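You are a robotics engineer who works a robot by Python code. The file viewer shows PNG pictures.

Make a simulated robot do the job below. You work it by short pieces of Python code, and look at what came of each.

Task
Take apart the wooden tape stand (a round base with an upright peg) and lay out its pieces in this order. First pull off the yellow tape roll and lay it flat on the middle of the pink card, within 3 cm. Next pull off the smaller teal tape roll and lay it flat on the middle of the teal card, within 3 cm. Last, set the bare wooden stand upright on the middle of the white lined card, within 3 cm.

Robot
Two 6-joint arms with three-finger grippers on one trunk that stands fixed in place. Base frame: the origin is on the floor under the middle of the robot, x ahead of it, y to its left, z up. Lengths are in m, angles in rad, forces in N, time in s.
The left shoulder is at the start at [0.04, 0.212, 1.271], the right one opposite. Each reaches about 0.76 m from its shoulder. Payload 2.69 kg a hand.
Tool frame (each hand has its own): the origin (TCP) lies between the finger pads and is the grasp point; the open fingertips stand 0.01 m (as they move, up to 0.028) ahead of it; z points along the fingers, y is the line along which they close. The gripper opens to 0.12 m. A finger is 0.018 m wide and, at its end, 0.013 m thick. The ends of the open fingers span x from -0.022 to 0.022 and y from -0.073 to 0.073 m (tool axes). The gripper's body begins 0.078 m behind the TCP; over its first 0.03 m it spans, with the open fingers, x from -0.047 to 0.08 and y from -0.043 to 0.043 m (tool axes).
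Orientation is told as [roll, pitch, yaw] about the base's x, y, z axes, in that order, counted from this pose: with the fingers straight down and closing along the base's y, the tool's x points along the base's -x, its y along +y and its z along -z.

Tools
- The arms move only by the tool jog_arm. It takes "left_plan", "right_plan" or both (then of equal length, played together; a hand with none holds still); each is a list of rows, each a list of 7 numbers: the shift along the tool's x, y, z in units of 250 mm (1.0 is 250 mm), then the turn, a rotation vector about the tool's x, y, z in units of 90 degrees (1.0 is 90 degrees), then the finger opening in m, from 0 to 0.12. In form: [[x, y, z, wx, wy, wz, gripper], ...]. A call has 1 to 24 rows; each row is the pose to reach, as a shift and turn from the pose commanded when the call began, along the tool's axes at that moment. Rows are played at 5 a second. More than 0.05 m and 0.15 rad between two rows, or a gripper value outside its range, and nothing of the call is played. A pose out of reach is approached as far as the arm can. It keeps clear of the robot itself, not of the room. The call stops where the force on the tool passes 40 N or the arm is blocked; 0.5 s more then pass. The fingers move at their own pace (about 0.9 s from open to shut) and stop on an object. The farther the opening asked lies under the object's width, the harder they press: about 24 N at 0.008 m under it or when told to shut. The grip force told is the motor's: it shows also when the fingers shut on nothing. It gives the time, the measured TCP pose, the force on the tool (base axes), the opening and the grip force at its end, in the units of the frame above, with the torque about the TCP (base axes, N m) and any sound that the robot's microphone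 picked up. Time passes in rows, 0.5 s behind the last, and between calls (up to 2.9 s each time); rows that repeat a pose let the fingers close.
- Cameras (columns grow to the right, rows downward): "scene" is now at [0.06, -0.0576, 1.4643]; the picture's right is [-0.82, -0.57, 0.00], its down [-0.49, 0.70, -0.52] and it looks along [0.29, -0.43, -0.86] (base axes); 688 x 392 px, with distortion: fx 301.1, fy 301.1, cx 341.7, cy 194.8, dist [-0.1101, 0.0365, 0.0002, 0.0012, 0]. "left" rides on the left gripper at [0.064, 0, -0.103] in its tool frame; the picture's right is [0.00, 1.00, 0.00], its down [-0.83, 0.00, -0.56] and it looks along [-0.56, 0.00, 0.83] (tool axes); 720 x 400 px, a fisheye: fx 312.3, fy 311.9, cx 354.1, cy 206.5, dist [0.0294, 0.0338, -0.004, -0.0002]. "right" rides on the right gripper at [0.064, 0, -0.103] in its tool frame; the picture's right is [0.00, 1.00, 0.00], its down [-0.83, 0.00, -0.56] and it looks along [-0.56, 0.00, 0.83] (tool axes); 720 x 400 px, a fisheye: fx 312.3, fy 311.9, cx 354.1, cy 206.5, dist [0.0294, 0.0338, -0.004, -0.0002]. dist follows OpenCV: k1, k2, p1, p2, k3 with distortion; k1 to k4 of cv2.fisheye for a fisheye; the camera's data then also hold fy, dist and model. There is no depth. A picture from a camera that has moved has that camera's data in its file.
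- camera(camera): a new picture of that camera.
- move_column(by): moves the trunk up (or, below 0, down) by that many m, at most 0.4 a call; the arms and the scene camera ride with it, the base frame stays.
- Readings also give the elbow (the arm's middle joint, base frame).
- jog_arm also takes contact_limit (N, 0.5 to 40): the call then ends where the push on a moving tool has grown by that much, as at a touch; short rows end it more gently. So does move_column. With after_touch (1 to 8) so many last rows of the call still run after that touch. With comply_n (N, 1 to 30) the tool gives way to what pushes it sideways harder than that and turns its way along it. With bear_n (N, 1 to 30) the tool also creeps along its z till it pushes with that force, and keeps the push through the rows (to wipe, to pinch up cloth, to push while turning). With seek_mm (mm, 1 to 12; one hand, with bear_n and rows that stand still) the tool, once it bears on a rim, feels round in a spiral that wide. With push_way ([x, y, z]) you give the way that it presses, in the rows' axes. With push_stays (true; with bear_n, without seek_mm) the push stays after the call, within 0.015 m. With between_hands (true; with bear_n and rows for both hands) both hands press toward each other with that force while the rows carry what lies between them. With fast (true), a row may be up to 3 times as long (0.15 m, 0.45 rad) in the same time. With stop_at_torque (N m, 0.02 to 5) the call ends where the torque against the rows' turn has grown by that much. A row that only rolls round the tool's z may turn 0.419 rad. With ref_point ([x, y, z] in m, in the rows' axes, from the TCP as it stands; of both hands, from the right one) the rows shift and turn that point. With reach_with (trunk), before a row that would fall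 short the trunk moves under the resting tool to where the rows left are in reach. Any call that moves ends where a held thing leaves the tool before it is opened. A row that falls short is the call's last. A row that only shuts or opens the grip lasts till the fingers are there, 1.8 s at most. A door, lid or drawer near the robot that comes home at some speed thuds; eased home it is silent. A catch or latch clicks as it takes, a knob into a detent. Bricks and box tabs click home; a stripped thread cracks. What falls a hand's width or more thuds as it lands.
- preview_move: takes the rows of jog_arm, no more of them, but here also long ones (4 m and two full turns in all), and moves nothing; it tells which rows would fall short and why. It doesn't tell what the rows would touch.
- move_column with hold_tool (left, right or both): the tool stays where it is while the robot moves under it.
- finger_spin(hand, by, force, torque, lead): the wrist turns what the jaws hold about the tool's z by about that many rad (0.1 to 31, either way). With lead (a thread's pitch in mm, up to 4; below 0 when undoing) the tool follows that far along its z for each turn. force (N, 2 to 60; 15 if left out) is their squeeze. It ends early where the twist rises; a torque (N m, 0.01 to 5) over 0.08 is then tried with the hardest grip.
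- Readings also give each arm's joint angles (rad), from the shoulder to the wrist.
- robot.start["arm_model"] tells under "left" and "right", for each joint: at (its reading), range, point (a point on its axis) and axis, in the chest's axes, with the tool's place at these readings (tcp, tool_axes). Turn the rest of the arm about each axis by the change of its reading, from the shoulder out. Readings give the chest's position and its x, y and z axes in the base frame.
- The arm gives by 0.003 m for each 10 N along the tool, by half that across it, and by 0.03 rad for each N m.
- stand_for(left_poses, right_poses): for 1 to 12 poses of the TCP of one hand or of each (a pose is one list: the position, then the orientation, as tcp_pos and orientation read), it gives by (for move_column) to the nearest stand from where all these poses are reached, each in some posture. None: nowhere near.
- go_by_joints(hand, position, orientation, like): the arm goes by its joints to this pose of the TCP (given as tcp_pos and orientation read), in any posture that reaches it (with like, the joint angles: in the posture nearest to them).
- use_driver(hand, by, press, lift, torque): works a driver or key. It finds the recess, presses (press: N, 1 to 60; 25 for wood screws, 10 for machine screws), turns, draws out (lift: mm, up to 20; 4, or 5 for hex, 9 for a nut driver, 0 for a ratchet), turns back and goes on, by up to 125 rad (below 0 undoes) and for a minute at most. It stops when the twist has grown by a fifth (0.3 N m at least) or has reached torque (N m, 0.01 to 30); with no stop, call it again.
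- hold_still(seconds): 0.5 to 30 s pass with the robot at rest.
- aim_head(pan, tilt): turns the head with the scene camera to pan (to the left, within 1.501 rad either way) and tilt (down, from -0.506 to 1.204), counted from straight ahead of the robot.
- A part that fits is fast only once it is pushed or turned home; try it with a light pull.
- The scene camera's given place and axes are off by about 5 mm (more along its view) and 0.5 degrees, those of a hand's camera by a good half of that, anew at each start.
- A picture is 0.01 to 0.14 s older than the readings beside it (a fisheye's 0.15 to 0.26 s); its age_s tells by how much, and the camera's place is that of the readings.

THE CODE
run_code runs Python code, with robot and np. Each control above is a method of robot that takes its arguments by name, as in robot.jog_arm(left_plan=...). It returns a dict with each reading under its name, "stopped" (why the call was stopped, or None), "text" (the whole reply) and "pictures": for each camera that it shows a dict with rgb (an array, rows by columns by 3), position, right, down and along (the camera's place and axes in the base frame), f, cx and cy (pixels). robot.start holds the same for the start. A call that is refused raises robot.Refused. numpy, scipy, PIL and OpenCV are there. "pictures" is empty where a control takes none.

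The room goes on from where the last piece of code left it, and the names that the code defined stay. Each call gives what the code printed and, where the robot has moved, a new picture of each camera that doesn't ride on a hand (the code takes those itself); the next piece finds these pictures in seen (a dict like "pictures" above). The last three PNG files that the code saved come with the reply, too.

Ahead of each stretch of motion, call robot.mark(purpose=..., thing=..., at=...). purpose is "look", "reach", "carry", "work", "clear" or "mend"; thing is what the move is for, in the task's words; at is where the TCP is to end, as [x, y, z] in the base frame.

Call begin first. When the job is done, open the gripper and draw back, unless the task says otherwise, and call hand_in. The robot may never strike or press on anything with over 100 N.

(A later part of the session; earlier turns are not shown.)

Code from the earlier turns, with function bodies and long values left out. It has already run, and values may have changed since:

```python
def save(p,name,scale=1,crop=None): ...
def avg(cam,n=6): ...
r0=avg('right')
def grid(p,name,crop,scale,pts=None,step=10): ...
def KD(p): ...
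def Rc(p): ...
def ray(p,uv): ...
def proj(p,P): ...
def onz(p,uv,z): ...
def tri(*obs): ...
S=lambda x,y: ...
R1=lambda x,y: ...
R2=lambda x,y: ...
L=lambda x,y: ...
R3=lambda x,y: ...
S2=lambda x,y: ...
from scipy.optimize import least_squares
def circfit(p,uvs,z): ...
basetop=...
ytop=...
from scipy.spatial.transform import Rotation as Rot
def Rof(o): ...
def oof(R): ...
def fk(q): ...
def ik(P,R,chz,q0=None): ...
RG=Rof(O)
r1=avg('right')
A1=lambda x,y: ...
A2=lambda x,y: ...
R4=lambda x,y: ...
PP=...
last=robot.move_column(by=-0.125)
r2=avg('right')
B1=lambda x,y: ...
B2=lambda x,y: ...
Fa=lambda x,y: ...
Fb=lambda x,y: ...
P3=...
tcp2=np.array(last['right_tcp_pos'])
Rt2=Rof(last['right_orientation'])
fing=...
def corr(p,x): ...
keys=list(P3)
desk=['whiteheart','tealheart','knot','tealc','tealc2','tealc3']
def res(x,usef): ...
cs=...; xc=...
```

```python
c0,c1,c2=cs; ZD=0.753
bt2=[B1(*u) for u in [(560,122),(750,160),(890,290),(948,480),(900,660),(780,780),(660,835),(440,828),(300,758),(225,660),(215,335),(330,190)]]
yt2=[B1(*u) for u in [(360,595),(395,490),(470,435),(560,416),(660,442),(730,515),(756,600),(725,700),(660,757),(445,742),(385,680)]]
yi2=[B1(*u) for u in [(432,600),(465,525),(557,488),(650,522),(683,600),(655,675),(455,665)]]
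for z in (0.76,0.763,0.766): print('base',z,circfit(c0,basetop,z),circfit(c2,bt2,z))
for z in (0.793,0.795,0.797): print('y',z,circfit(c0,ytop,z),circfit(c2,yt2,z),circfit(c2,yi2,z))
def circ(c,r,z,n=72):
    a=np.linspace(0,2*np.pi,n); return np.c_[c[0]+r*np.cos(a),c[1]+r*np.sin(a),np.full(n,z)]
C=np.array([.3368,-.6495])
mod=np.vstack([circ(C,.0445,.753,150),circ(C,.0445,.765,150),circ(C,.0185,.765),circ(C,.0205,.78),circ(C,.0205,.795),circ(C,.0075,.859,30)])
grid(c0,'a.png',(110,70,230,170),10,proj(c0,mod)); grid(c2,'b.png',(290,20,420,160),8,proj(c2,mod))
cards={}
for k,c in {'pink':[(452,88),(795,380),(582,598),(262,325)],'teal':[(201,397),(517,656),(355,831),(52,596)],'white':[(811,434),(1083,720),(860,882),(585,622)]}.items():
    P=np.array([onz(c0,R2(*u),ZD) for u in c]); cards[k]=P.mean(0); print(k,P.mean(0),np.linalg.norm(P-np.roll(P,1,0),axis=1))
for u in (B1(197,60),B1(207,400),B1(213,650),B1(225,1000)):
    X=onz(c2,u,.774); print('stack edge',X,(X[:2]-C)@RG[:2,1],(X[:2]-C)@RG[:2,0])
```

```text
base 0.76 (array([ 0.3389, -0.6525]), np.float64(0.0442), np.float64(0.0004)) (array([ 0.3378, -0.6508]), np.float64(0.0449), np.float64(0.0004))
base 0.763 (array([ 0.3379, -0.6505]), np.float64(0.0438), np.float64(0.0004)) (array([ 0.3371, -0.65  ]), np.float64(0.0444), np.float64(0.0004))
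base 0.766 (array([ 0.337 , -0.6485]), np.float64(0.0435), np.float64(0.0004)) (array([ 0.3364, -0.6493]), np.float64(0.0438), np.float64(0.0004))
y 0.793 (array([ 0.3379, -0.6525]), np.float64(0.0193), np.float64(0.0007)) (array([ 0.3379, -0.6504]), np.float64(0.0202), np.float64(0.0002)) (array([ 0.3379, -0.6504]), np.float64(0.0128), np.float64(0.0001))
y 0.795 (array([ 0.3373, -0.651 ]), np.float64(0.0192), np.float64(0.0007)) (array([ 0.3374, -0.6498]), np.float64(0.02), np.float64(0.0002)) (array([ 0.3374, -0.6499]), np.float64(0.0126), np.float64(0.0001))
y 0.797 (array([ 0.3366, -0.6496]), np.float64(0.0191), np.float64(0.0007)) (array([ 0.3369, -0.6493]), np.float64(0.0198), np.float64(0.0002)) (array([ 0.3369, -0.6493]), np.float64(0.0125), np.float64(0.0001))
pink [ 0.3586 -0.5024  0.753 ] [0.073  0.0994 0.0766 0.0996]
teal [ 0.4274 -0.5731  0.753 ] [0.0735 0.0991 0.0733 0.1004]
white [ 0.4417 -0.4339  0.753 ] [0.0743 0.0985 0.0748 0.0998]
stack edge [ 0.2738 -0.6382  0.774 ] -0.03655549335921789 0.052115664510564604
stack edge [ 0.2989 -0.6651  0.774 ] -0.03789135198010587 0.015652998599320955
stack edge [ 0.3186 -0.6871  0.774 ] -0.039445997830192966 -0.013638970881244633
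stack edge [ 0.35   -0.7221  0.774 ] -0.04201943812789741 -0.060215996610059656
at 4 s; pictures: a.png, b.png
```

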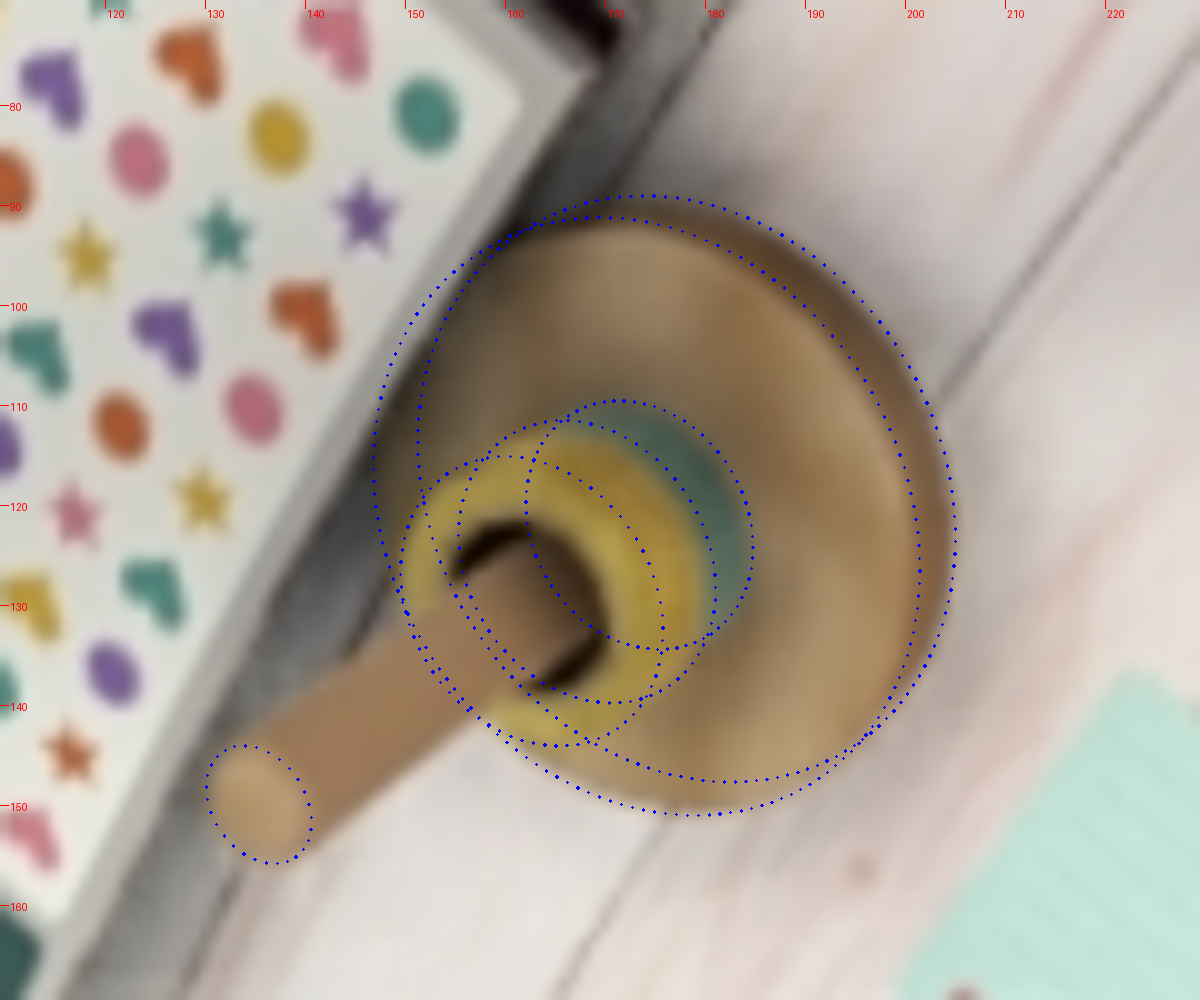

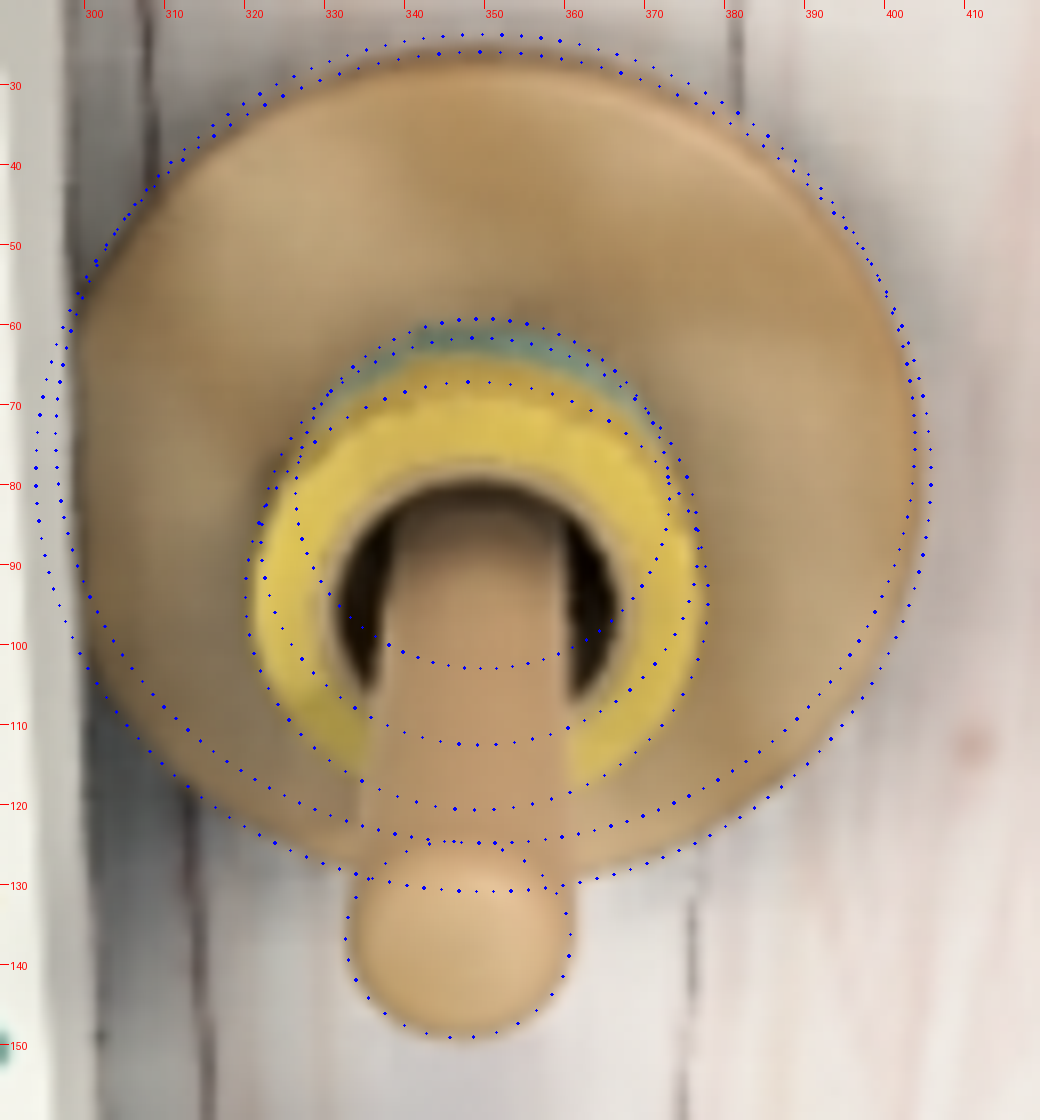

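```python
def cur(): return np.array(last['right_tcp_pos']),Rof(last['right_orientation'])
def mkrows(poses):
    p0,Rr=cur(); rows=[]
    for P,R,g in poses:
        rows.append([*(Rr.T@(P-p0)/.25),*(Rot.from_matrix(Rr.T@R).as_rotvec()/(np.pi/2)),float(g)])
    return [[float(v) for v in r] for r in rows]
def ease(t): return t*t*(3-2*t)
def line(P0,P1,n,Ra,Rb,g0,g1,e=ease):
    out=[]; rv=Rot.from_matrix(Ra.T@Rb).as_rotvec()
    for i in range(1,n+1):
        t=e(i/n); out.append((P0+(P1-P0)*t,Ra@Rot.from_rotvec(rv*t).as_matrix(),g0+(g1-g0)*t))
    return out
def jog(poses,**k):
    global last
    last=robot.jog_arm(right_plan=mkrows(poses),**k)
    print('stopped',last['stopped'],{a:last[a] for a in last if a.startswith('right_') or a in('t','chest position')})
    return last
def hand(): return corr(avg('right',4),xc)
C=np.array([.3371,-.6497])
PY=np.r_[C,.789]-.0205*RG[:,2]; print(PY)
p0,Rr=cur()
ps=line(p0,PY,8,Rr,RG,.056,.056)
print(robot.preview_move(right_plan=mkrows(ps))['text'])
robot.mark(purpose='reach',thing='yellow tape roll',at=PY.tolist())
jog(ps)
c3=hand(); save(c3,'r.png',2)
mod=np.vstack([circ(C,.0445,.765,150),circ(C,.018,.766),circ(C,.0198,.781),circ(C,.0198,.796),circ(C,.0075,.859,30)])
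grid(c3,'b.png',(250,90,460,260),6,proj(c3,mod))
```

```text
[ 0.3353 -0.6479  0.8093]
every row is in reach
stopped None {'t': 6.2, 'right_tcp_pos': [0.3375, -0.6487, 0.8079], 'right_orientation': [0.006, -0.124, -0.783], 'right_contact_force': [-0.4, 0.1, 0.2], 'right_moment': [-0.05, 0.0, 0.0], 'right_gripper_width': 0.0562, 'right_grasp_force': 0.0, 'right_joint angles': [0.557, 1.035, 0.0, 0.757, 0.813, -1.496, 0.108], 'right_elbow': [0.1494, -0.463, 1.033], 'chest position': [0.0, -0.0004, 1.1465]}
at 6 s; pictures: scene, r.png, b.png
```

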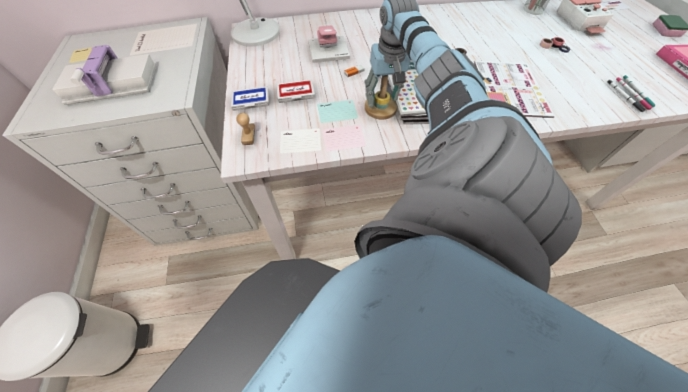

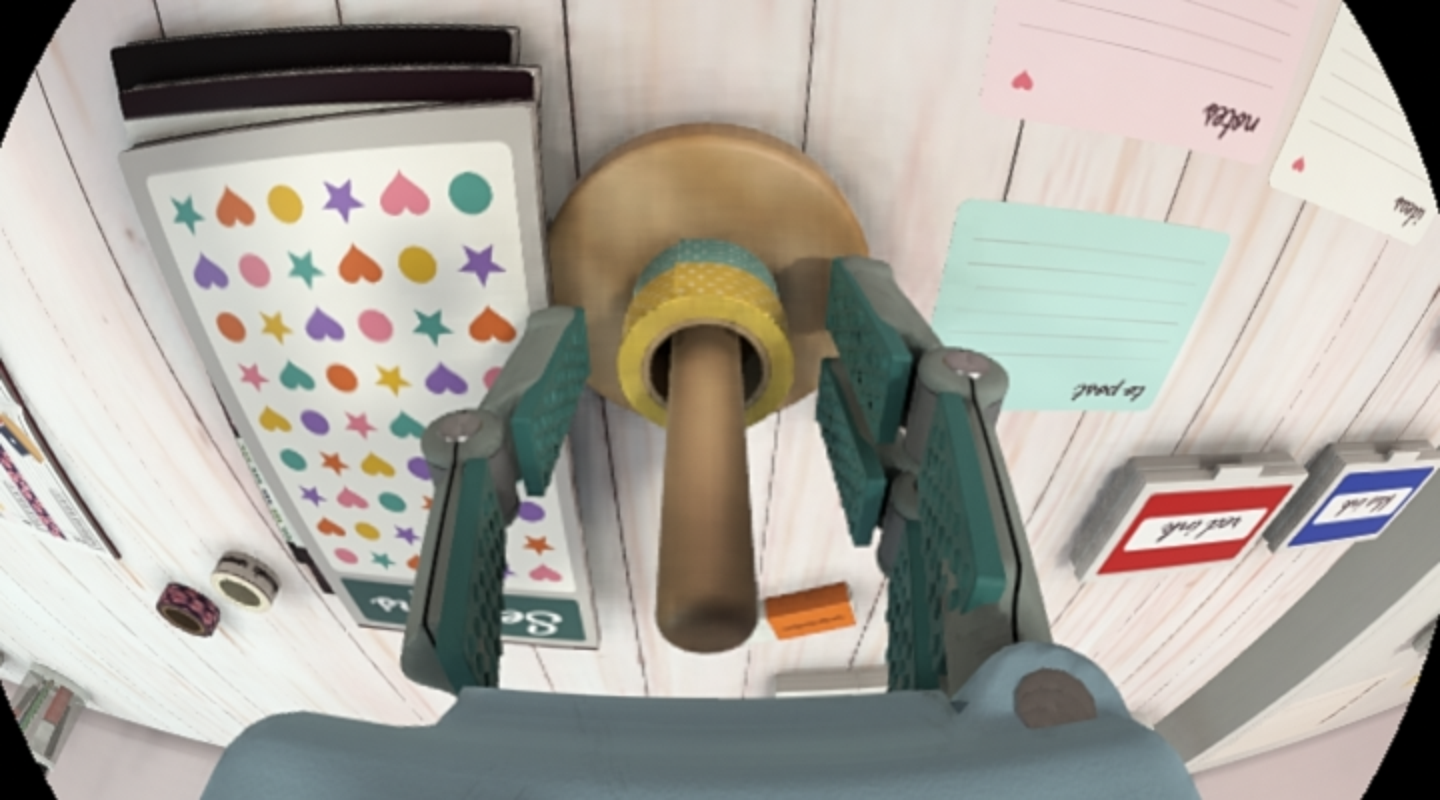

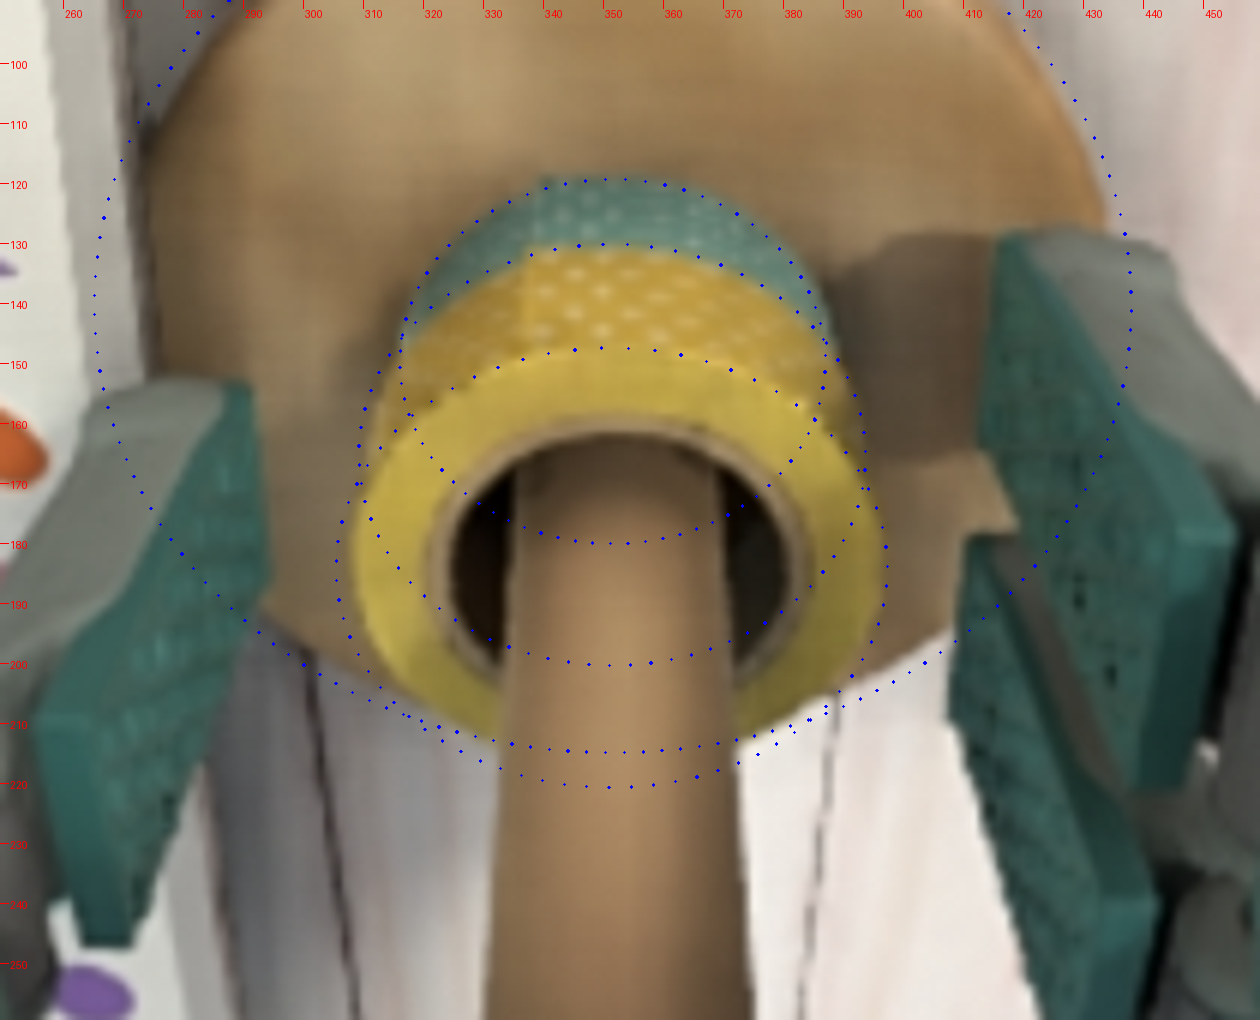

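```python
G=lambda x,y:(250+x/6-.5,90+y/6-.5)
p0,Rr=cur()
for (x,u) in [(.009,G(250,383)),(-.009,G(272,585)),(.022,G(996,232)),(.004,G(975,447)),(-.004,G(964,535)),(-.022,G(946,720))]:
    d=Rr.T@ray(c3,u); c=Rr.T@(c3['position']-p0); X=c+d*(x-c[0])/d[0]; print(X,(p0+Rr@X))
yi3=[G(*u) for u in [(447,570),(480,487),(550,443),(620,431),(700,447),(765,500),(791,570),(770,640),(470,635)]]
yt3=[G(*u) for u in [(354,560),(400,445),(500,372),(620,346),(740,372),(840,450),(884,570),(850,675),(780,735),(470,728),(390,670)]]
for z in (.794,.796,.798,.80): print(z,circfit(c3,yi3,z),circfit(c2,yi2,z),circfit(c3,yt3,z))
print(tri((c0,PP['tealheart'][0]),(c2,P3['tealheart'])), tri((c0,PP['whiteheart'][0]),(c3,(1298/2-.25,163/2-.25))),tri((c2,B2(167,51)),(c3,(1022/2-.25,81/2-.25))),tri((c2,P3['stick']),(c3,(470/2-.25,192/2-.25))))
```

```text
[ 0.009  -0.0299  0.0305] [ 0.3129 -0.6661  0.7763]
[-0.009  -0.0296  0.0295] [ 0.3257 -0.6784  0.7796]
[0.022  0.0279 0.03  ] [ 0.3445 -0.616   0.7756]
[0.004  0.0278 0.0294] [ 0.357  -0.6286  0.7784]
[-0.004   0.0276  0.0293] [ 0.3625 -0.6344  0.7794]
[-0.022   0.0277  0.0288] [ 0.3752 -0.6468  0.7822]
0.794 (array([ 0.3379, -0.6497]), np.float64(0.0125), np.float64(0.0001)) (array([ 0.3376, -0.6502]), np.float64(0.0127), np.float64(0.0001)) (array([ 0.3382, -0.6498]), np.float64(0.0194), np.float64(0.0003))
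0.796 (array([ 0.3368, -0.6486]), np.float64(0.0123), np.float64(0.0001)) (array([ 0.3371, -0.6496]), np.float64(0.0126), np.float64(0.0001)) (array([ 0.3371, -0.6487]), np.float64(0.019), np.float64(0.0003))
0.798 (array([ 0.3357, -0.6476]), np.float64(0.0121), np.float64(0.0001)) (array([ 0.3366, -0.649 ]), np.float64(0.0125), np.float64(0.0001)) (array([ 0.336 , -0.6476]), np.float64(0.0186), np.float64(0.0003))
0.8 (array([ 0.3347, -0.6465]), np.float64(0.0118), np.float64(0.0001)) (array([ 0.3361, -0.6485]), np.float64(0.0124), np.float64(0.0001)) (array([ 0.3349, -0.6466]), np.float64(0.0183), np.float64(0.0003))
(array([ 0.4188, -0.6209,  0.7542]), [0.19, 0.34]) (array([ 0.4314, -0.4816,  0.749 ]), [0.14, 0.32]) (array([ 0.3515, -0.5513,  0.7488]), [0.93, 1.5]) (array([ 0.2747, -0.664 ,  0.7696]), [0.96, 1.54])
at 6 s; pictures: none, as the robot has not moved
```

```python
C=np.array([.3377,-.6499])
PY=np.r_[C+[-.0015,.0015],.8103]
robot.mark(purpose='reach',thing='yellow tape roll',at=PY.tolist())
jog([(PY,RG,.046),(PY,RG,.034),(PY,RG,.034)])
c4=hand(); save(c4,'r.png',2)
```

```text
stopped None {'t': 7.1, 'right_tcp_pos': [0.335, -0.647, 0.8108], 'right_orientation': [-0.003, -0.121, -0.792], 'right_contact_force': [0.0, -0.2, 1.0], 'right_mean force': [-0.33, 0.07, -0.17], 'right_moment': [0.0, 0.0, 0.02], 'right_gripper_width': 0.0397, 'right_grasp_force': 14.2, 'right_joint angles': [0.541, 1.042, 0.0, 0.785, 0.815, -1.511, 0.134], 'right_elbow': [0.1414, -0.4661, 1.0354], 'chest position': [-0.0001, -0.0004, 1.1465]}
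at 7 s; pictures: scene, r.png
```

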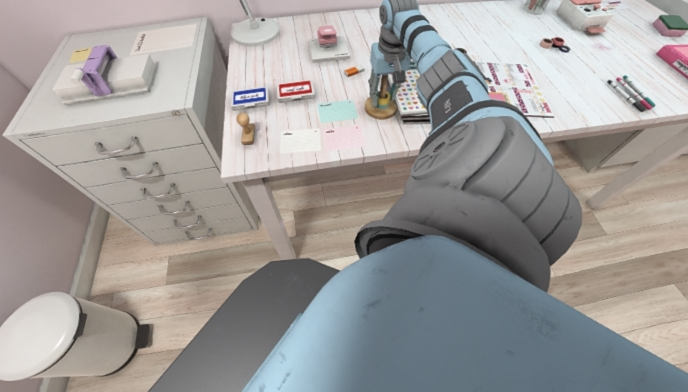

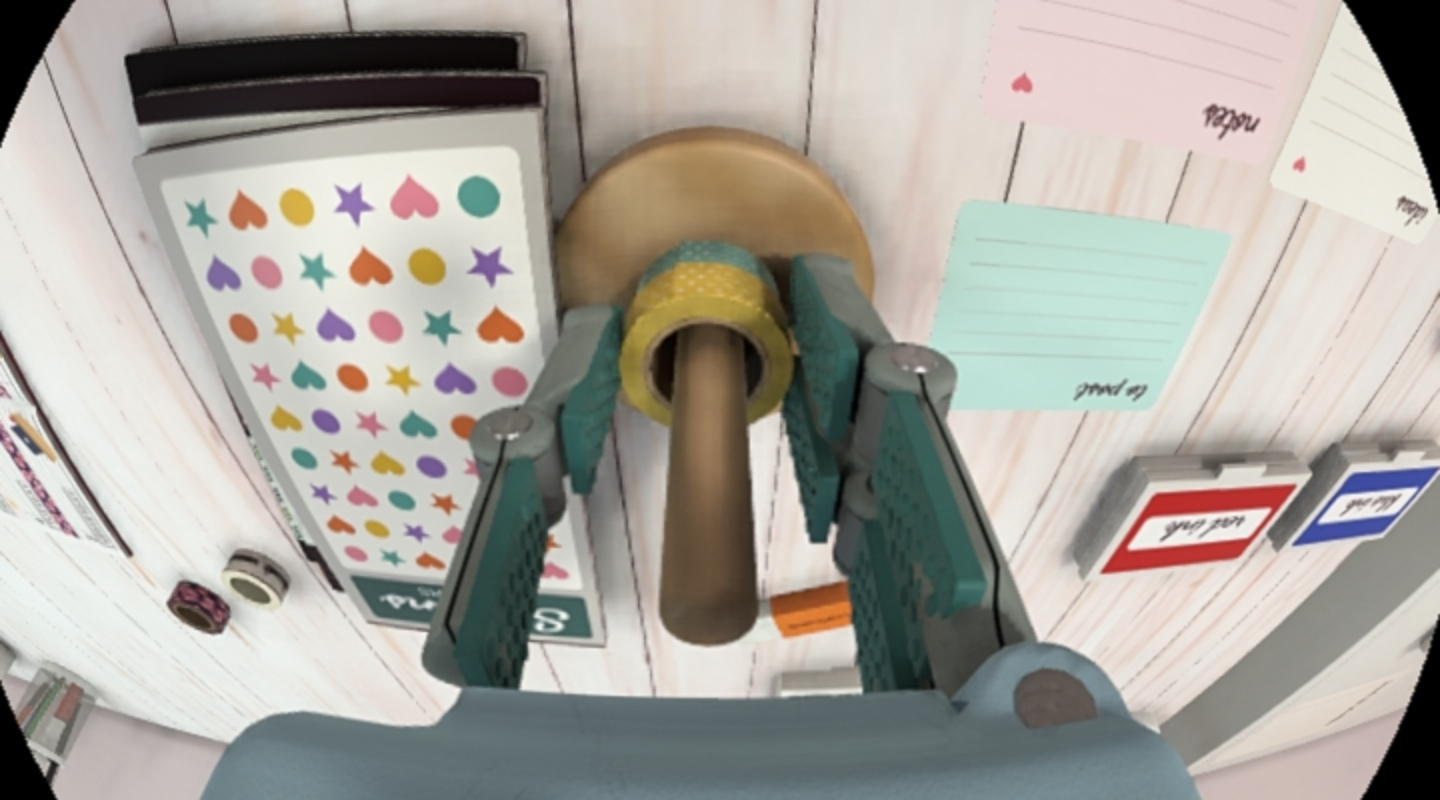

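```python
CMD=[np.array([.3352,-.6474,.8105]),Rof([-.002,-.120,-.790])]
def meas(): return np.array(last['right_tcp_pos']),Rof(last['right_orientation'])
def cur(): return CMD[0].copy(),CMD[1].copy()
def jog(poses,**k):
    global last
    last=robot.jog_arm(right_plan=mkrows(poses),**k)
    if last['stopped'] is None: CMD[:]=[np.array(poses[-1][0]),poses[-1][1]]
    else: CMD[:]=meas()
    print('stopped',last['stopped'],{a:last[a] for a in last if not a.startswith('left_') and a not in('text','pictures','stopped','chest axes')},'cmd',CMD[0])
    return last
p0,Rr=cur(); gripY=p0.copy()
P1=p0+[0,0,.098]
robot.mark(purpose='work',thing='yellow tape roll',at=P1.tolist())
jog(line(p0,P1,9,Rr,Rr,.034,.034))
c5=hand(); save(c5,'r.png',2)
```

```text
stopped None {'t': 9.2, 'right_tcp_pos': [0.3352, -0.6466, 0.9072], 'right_orientation': [-0.003, -0.121, -0.792], 'right_contact_force': [-0.3, -0.6, 0.2], 'right_moment': [-0.02, -0.01, -0.04], 'right_gripper_width': 0.0397, 'right_grasp_force': 14.1, 'right_joint angles': [0.674, 1.147, 0.0, 0.944, 0.822, -1.775, 0.187], 'right_elbow': [0.1353, -0.4761, 1.07], "right joints allow a turn about the tool's z of": [2.793, -3.142], 'trunk travel left (down, up)': [-0.273, 0.225], 'chest position': [0.0, -0.0003, 1.1465], 'head pan, tilt': [-0.965, 1.026]} cmd [ 0.3352 -0.6474  0.9085]
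at 9 s; pictures: scene, r.png
```

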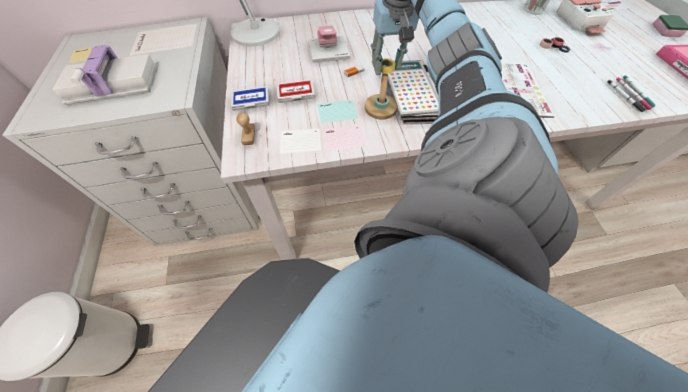

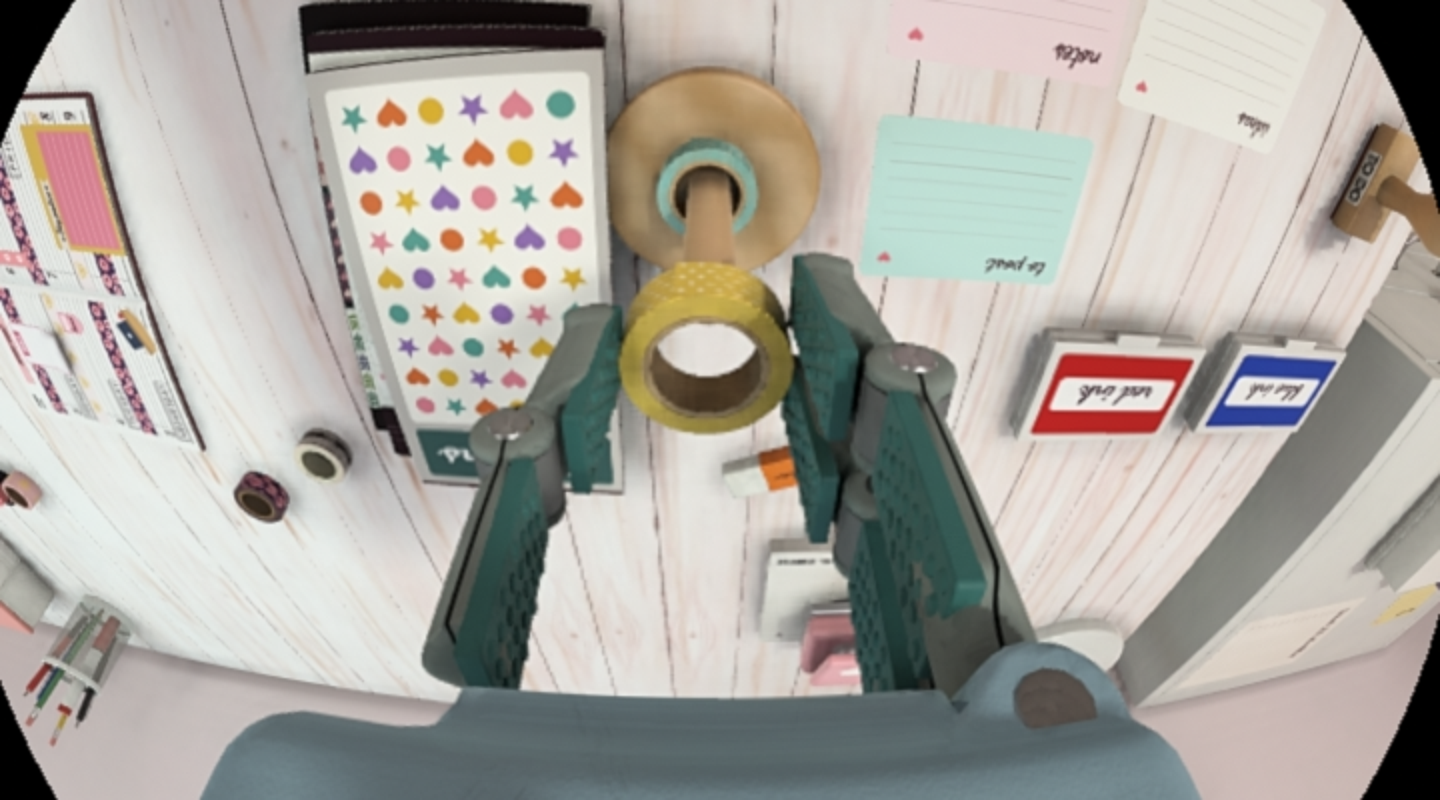

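```python
from math import comb
def bez(pts,n,Ra,Rb,g0,g1=None):
    pts=np.array(pts,float); k=len(pts)-1; T=np.linspace(0,1,400)
    B=sum(comb(k,i)*((1-T)**(k-i)*T**i)[:,None]*pts[i] for i in range(k+1))
    sl=np.r_[0,np.cumsum(np.linalg.norm(np.diff(B,axis=0),axis=1))]; sl/=sl[-1]
    rv=Rot.from_matrix(Ra.T@Rb).as_rotvec(); out=[]; g1=g0 if g1 is None else g1
    for i in range(1,n+1):
        t=ease(i/n); out.append((np.array([np.interp(t,sl,B[:,j]) for j in range(3)]),Ra@Rot.from_rotvec(rv*t).as_matrix(),g0+(g1-g0)*t))
    return out
def check(ps):
    t=robot.preview_move(right_plan=mkrows(ps))['text']; print(t); assert 'every row is in reach' in t
p0,Rr=cur(); RP=Rof([0,np.radians(-5),np.radians(-45)])
PP1=np.r_[cards['pink'][:2]+[-.002,.002],.792]
ps=bez([p0,np.r_[p0[:2]+.65*(PP1-p0)[:2],.912],PP1+[0,0,.075],PP1],11,Rr,RP,.034)
print(np.array([p[0] for p in ps])); check(ps)
robot.mark(purpose='carry',thing='yellow tape roll',at=[PP1[0],PP1[1],.782])
jog(ps)
assert last['stopped'] is None
jog(line(PP1,PP1-[0,0,.016],8,RP,RP,.034,.034,e=lambda t:t),contact_limit=2.5)
c6=hand(); save(c6,'r.png',2)
```

```text
[[ 0.3359 -0.6424  0.9086]
 [ 0.3379 -0.6288  0.9086]
 [ 0.3409 -0.6085  0.907 ]
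 [ 0.3445 -0.5838  0.9022]
 [ 0.3483 -0.5576  0.8923]
 [ 0.3518 -0.5337  0.8759]
 [ 0.3544 -0.5159  0.8541]
 [ 0.3559 -0.5058  0.8308]
 [ 0.3565 -0.5016  0.8107]
 [ 0.3566 -0.5005  0.797 ]
 [ 0.3566 -0.5004  0.792 ]]
every row is in reach
stopped None {'t': 11.9, 'right_tcp_pos': [0.3545, -0.5001, 0.7936], 'right_orientation': [-0.004, -0.087, -0.787], 'right_contact_force': [-1.1, 0.4, -0.3], 'right_moment': [0.01, 0.0, -0.01], 'right_gripper_width': 0.0397, 'right_grasp_force': 14.7, 'right_joint angles': [0.23, 0.941, 0.0, 1.494, 0.867, -1.693, 0.716], 'right_elbow': [0.1084, -0.446, 0.9851], "right joints allow a turn about the tool's z of": [2.269, -3.665], 'trunk travel left (down, up)': [-0.273, 0.225], 'chest position': [0.0, -0.0003, 1.1465], 'head pan, tilt': [-0.965, 1.026]} cmd [ 0.3566 -0.5004  0.792 ]
stopped stopped in row 7 (right hand): the force on the tool changed by as much as was asked; the commanded pose now lies on the row's line, as far along as the tool got {'t': 13.8, 'right_tcp_pos': [0.3556, -0.4992, 0.7824], 'right_orientation': [-0.004, -0.087, -0.787], 'right_contact_force': [0.6, -0.8, -0.5], 'right_moment': [-0.02, -0.04, -0.02], 'right_gripper_width': 0.0397, 'right_grasp_force': 14.2, 'right_joint angles': [0.223, 0.922, 0.0, 1.475, 0.846, -1.67, 0.702], 'right_elbow': [0.1076, -0.4429, 0.9782], "right joints allow a turn about the tool's z of": [2.269, -3.665], 'trunk travel left (down, up)': [-0.273, 0.225], 'chest position': [-0.0001, -0.0004, 1.1465], 'head pan, tilt': [-0.965, 1.026], 'stopped in row 7 (right hand)': "the force on the tool changed by as much as was asked; the commanded pose now lies on the row's line, as far along as the tool got"} cmd [ 0.3556 -0.4992  0.7824]
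at 14 s; pictures: scene, r.png
```

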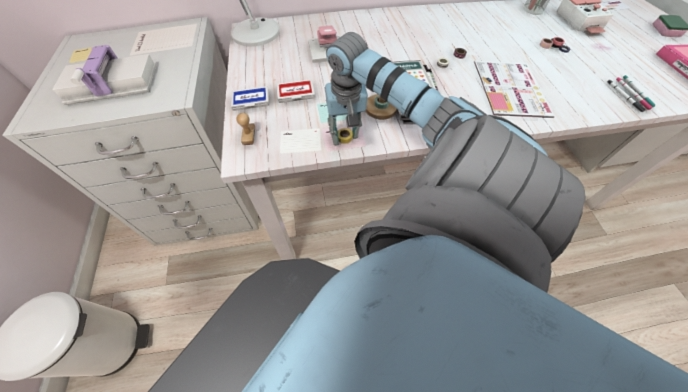

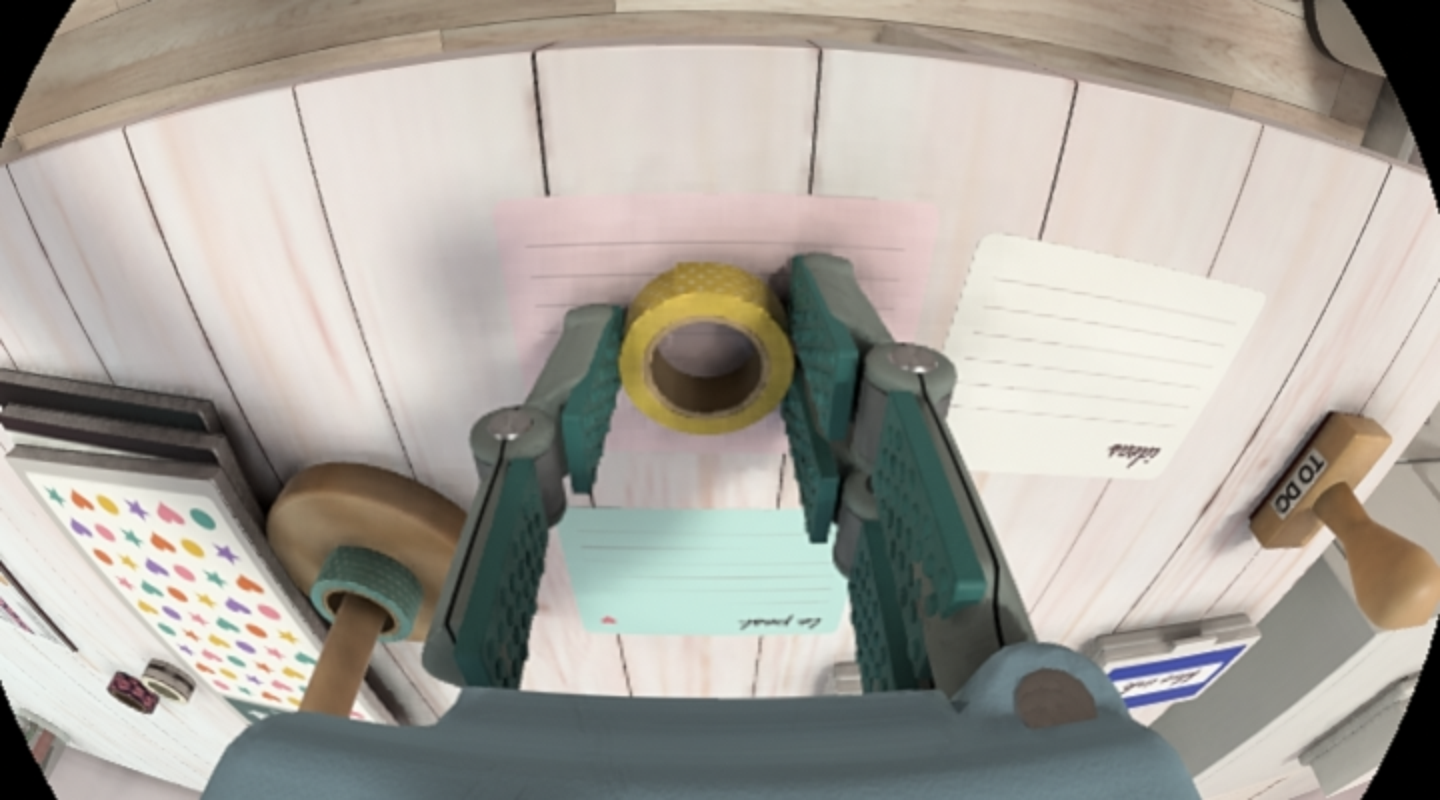

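```python
CMD[:]=[np.r_[PP1[:2]+[-.0005,.0005],.7822],RP]
p0,Rr=cur()
robot.mark(purpose='clear',thing='yellow tape roll',at=(p0+[0,0,.03]).tolist())
jog([(p0,Rr,.052)])
PT=np.r_[C+[-.0018,.0018]+[.0005,.0005],.7975]
PH=np.r_[PT[:2],.908]
ps=bez([p0,p0+[0,0,.11],np.r_[p0[:2]+.35*(PH-p0)[:2],.915],PH],11,Rr,RG,.052)
ps=[(a,b,.052 if i<5 else .047) for i,(a,b,_) in enumerate(ps)]
print(np.array([p[0] for p in ps])); check(ps)
robot.mark(purpose='reach',thing='teal tape roll',at=PT.tolist())
jog(ps)
c7=hand(); save(c7,'r.png',2)
mod=np.vstack([circ(C,.044,.764,150),circ(C,.044,.752,150),circ(C,.018,.765),circ(C,.018,.780),circ(C,.0125,.780),circ(C,.0075,.858,30)])
grid(c7,'b.png',(290,20,420,170),7,proj(c7,mod)); grid(c6,'a.png',(90,190,260,360),6,proj(c6,mod))
```

```text
stopped None {'t': 14.4, 'right_tcp_pos': [0.356, -0.4993, 0.7828], 'right_orientation': [-0.004, -0.087, -0.787], 'right_contact_force': [-0.5, -0.6, -0.3], 'right_mean force': [0.35, -0.08, 0.01], 'right_moment': [0.01, 0.0, 0.01], 'right_gripper_width': 0.0518, 'right_grasp_force': 0.1, 'right_joint angles': [0.225, 0.922, 0.0, 1.473, 0.846, -1.672, 0.7], 'right_elbow': [0.1072, -0.4445, 0.9775], "right joints allow a turn about the tool's z of": [2.269, -3.665], 'trunk travel left (down, up)': [-0.273, 0.225], 'chest position': [-0.0001, -0.0003, 1.1465], 'head pan, tilt': [-0.965, 1.026]} cmd [ 0.3561 -0.4999  0.7822]
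[[ 0.3561 -0.5     0.7876]
 [ 0.3561 -0.5006  0.8024]
 [ 0.3557 -0.5031  0.8245]
 [ 0.3548 -0.5101  0.8509]
 [ 0.3528 -0.5253  0.8772]
 [ 0.3495 -0.5499  0.8964]
 [ 0.3456 -0.5786  0.9058]
 [ 0.342  -0.6056  0.9089]
 [ 0.3391 -0.6276  0.909 ]
 [ 0.3371 -0.6422  0.9084]
 [ 0.3364 -0.6476  0.908 ]]
every row is in reach
stopped None {'t': 17.0, 'right_tcp_pos': [0.3354, -0.6477, 0.9073], 'right_orientation': [0.003, -0.112, -0.782], 'right_contact_force': [-0.2, -0.1, -0.9], 'right_moment': [-0.02, 0.0, -0.02], 'right_gripper_width': 0.0469, 'right_grasp_force': 0.0, 'right_joint angles': [0.702, 1.136, 0.0, 0.913, 0.803, -1.778, 0.155], 'right_elbow': [0.1404, -0.4795, 1.0707], "right joints allow a turn about the tool's z of": [2.793, -3.142], 'trunk travel left (down, up)': [-0.273, 0.225], 'chest position': [-0.0001, -0.0004, 1.1465], 'head pan, tilt': [-0.965, 1.026]} cmd [ 0.3364 -0.6476  0.908 ]
at 17 s; pictures: scene, r.png, b.png, a.png
```

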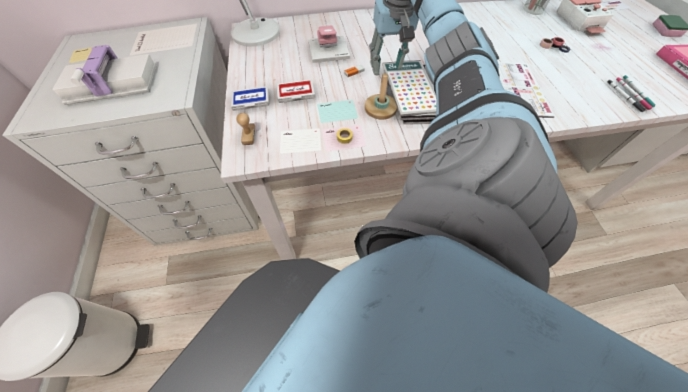

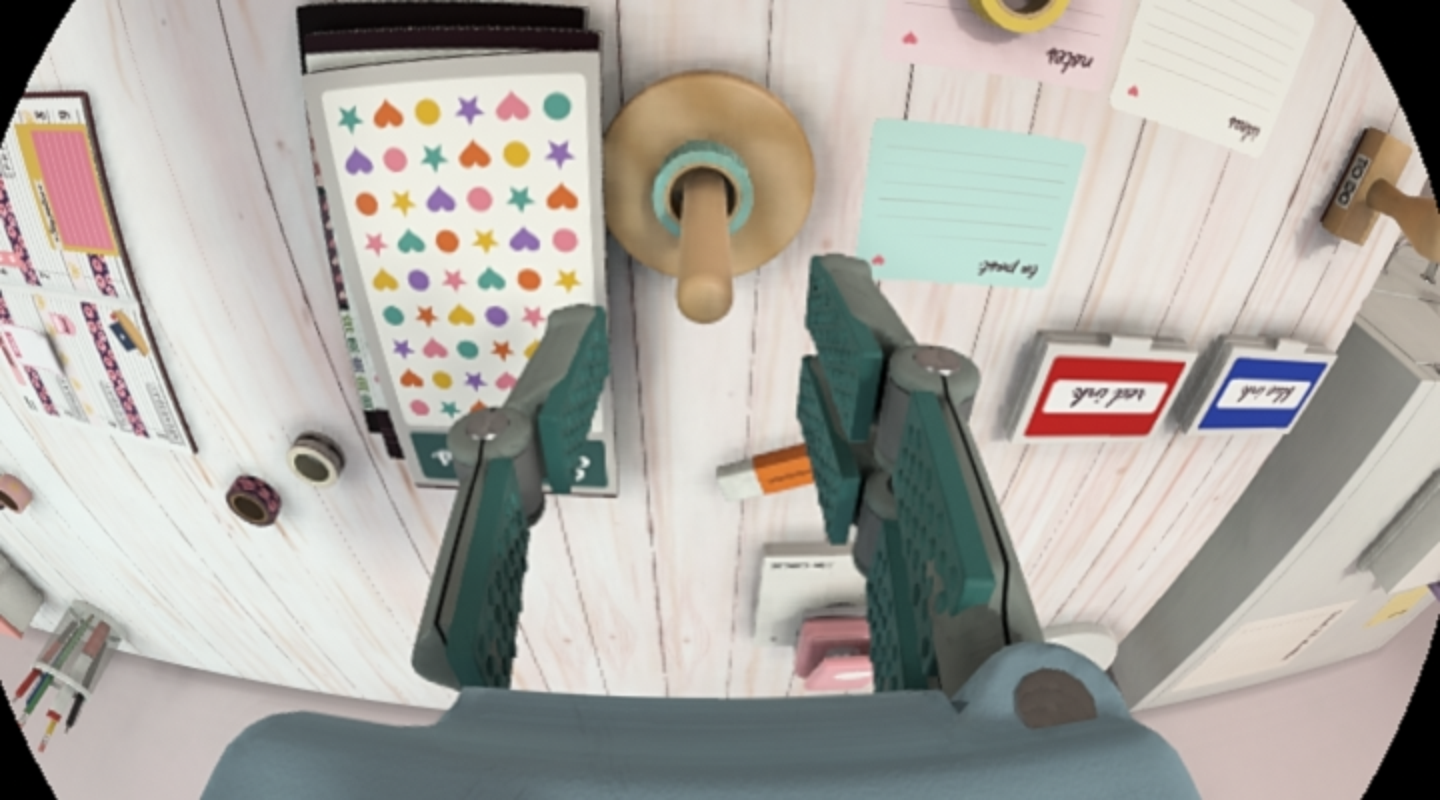

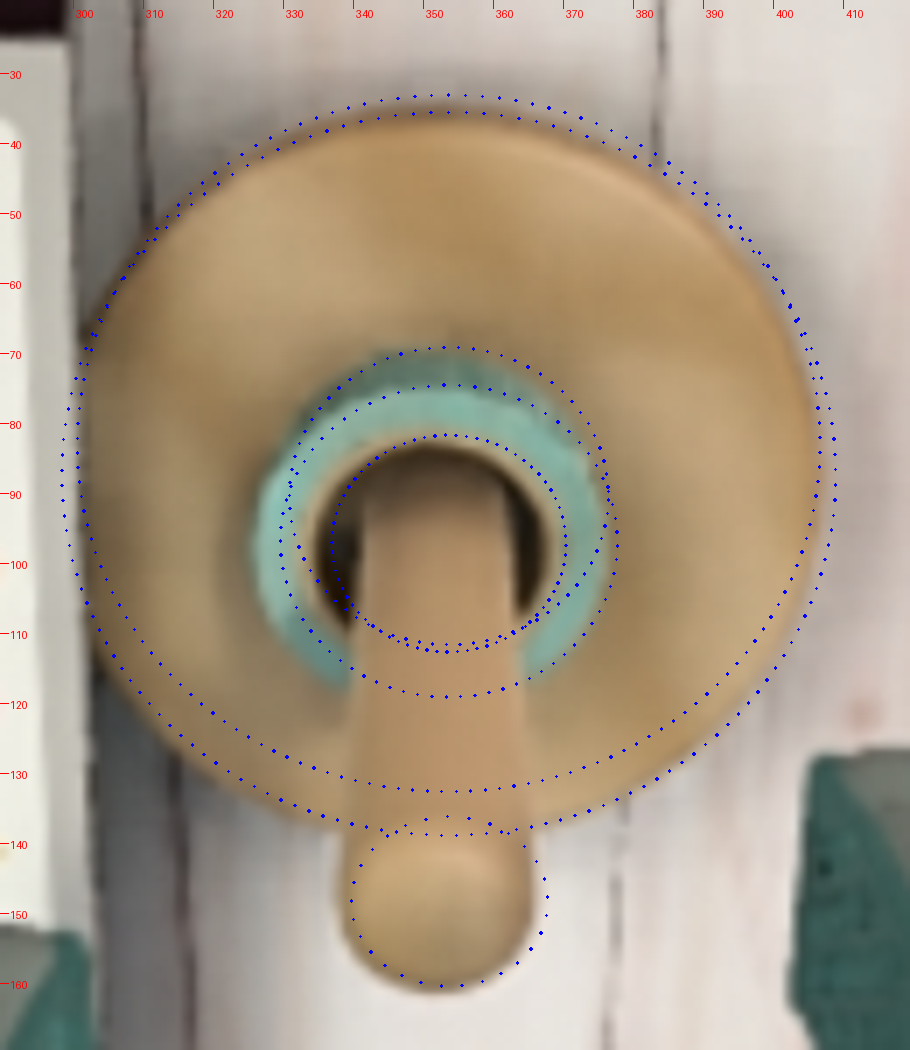

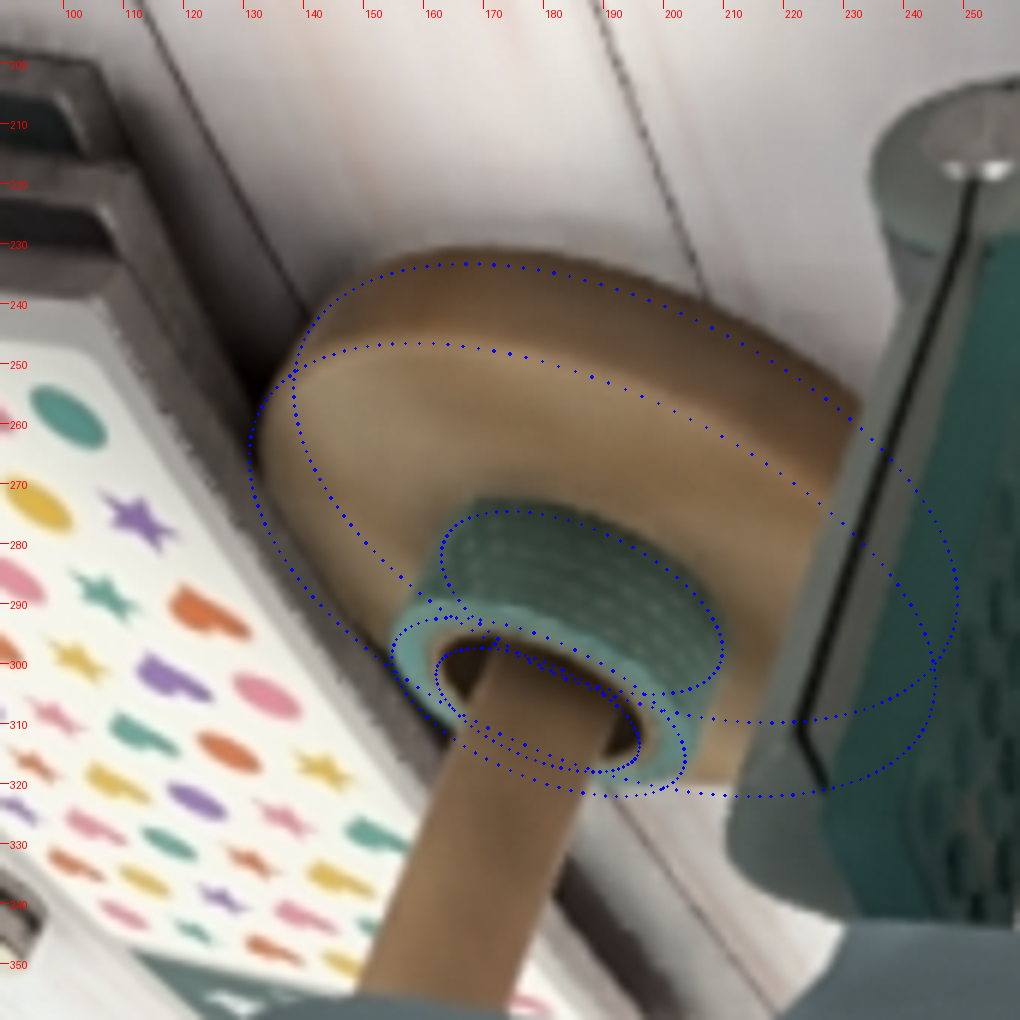

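```python
p0,Rr=cur()
PT=np.r_[C+[-.0018,.0018],.7975]
robot.mark(purpose='reach',thing='teal tape roll',at=PT.tolist())
jog(line(p0,PT+[0,0,.016],8,Rr,RG,.047,.047))
c8=hand(); save(c8,'r.png',2); grid(c8,'b.png',(250,90,460,260),6,proj(c8,mod))
```

```text
stopped None {'t': 18.9, 'right_tcp_pos': [0.3364, -0.6495, 0.8123], 'right_orientation': [-0.003, -0.12, -0.784], 'right_contact_force': [1.1, 0.1, -0.6], 'right_moment': [0.03, 0.02, 0.03], 'right_gripper_width': 0.0469, 'right_grasp_force': 0.0, 'right_joint angles': [0.576, 1.037, 0.0, 0.754, 0.794, -1.513, 0.105], 'right_elbow': [0.1439, -0.4652, 1.0361], "right joints allow a turn about the tool's z of": [2.793, -2.967], 'trunk travel left (down, up)': [-0.273, 0.225], 'chest position': [0.0, -0.0004, 1.1465], 'head pan, tilt': [-0.965, 1.026]} cmd [ 0.3359 -0.6481  0.8135]
at 19 s; pictures: scene, r.png, b.png
```

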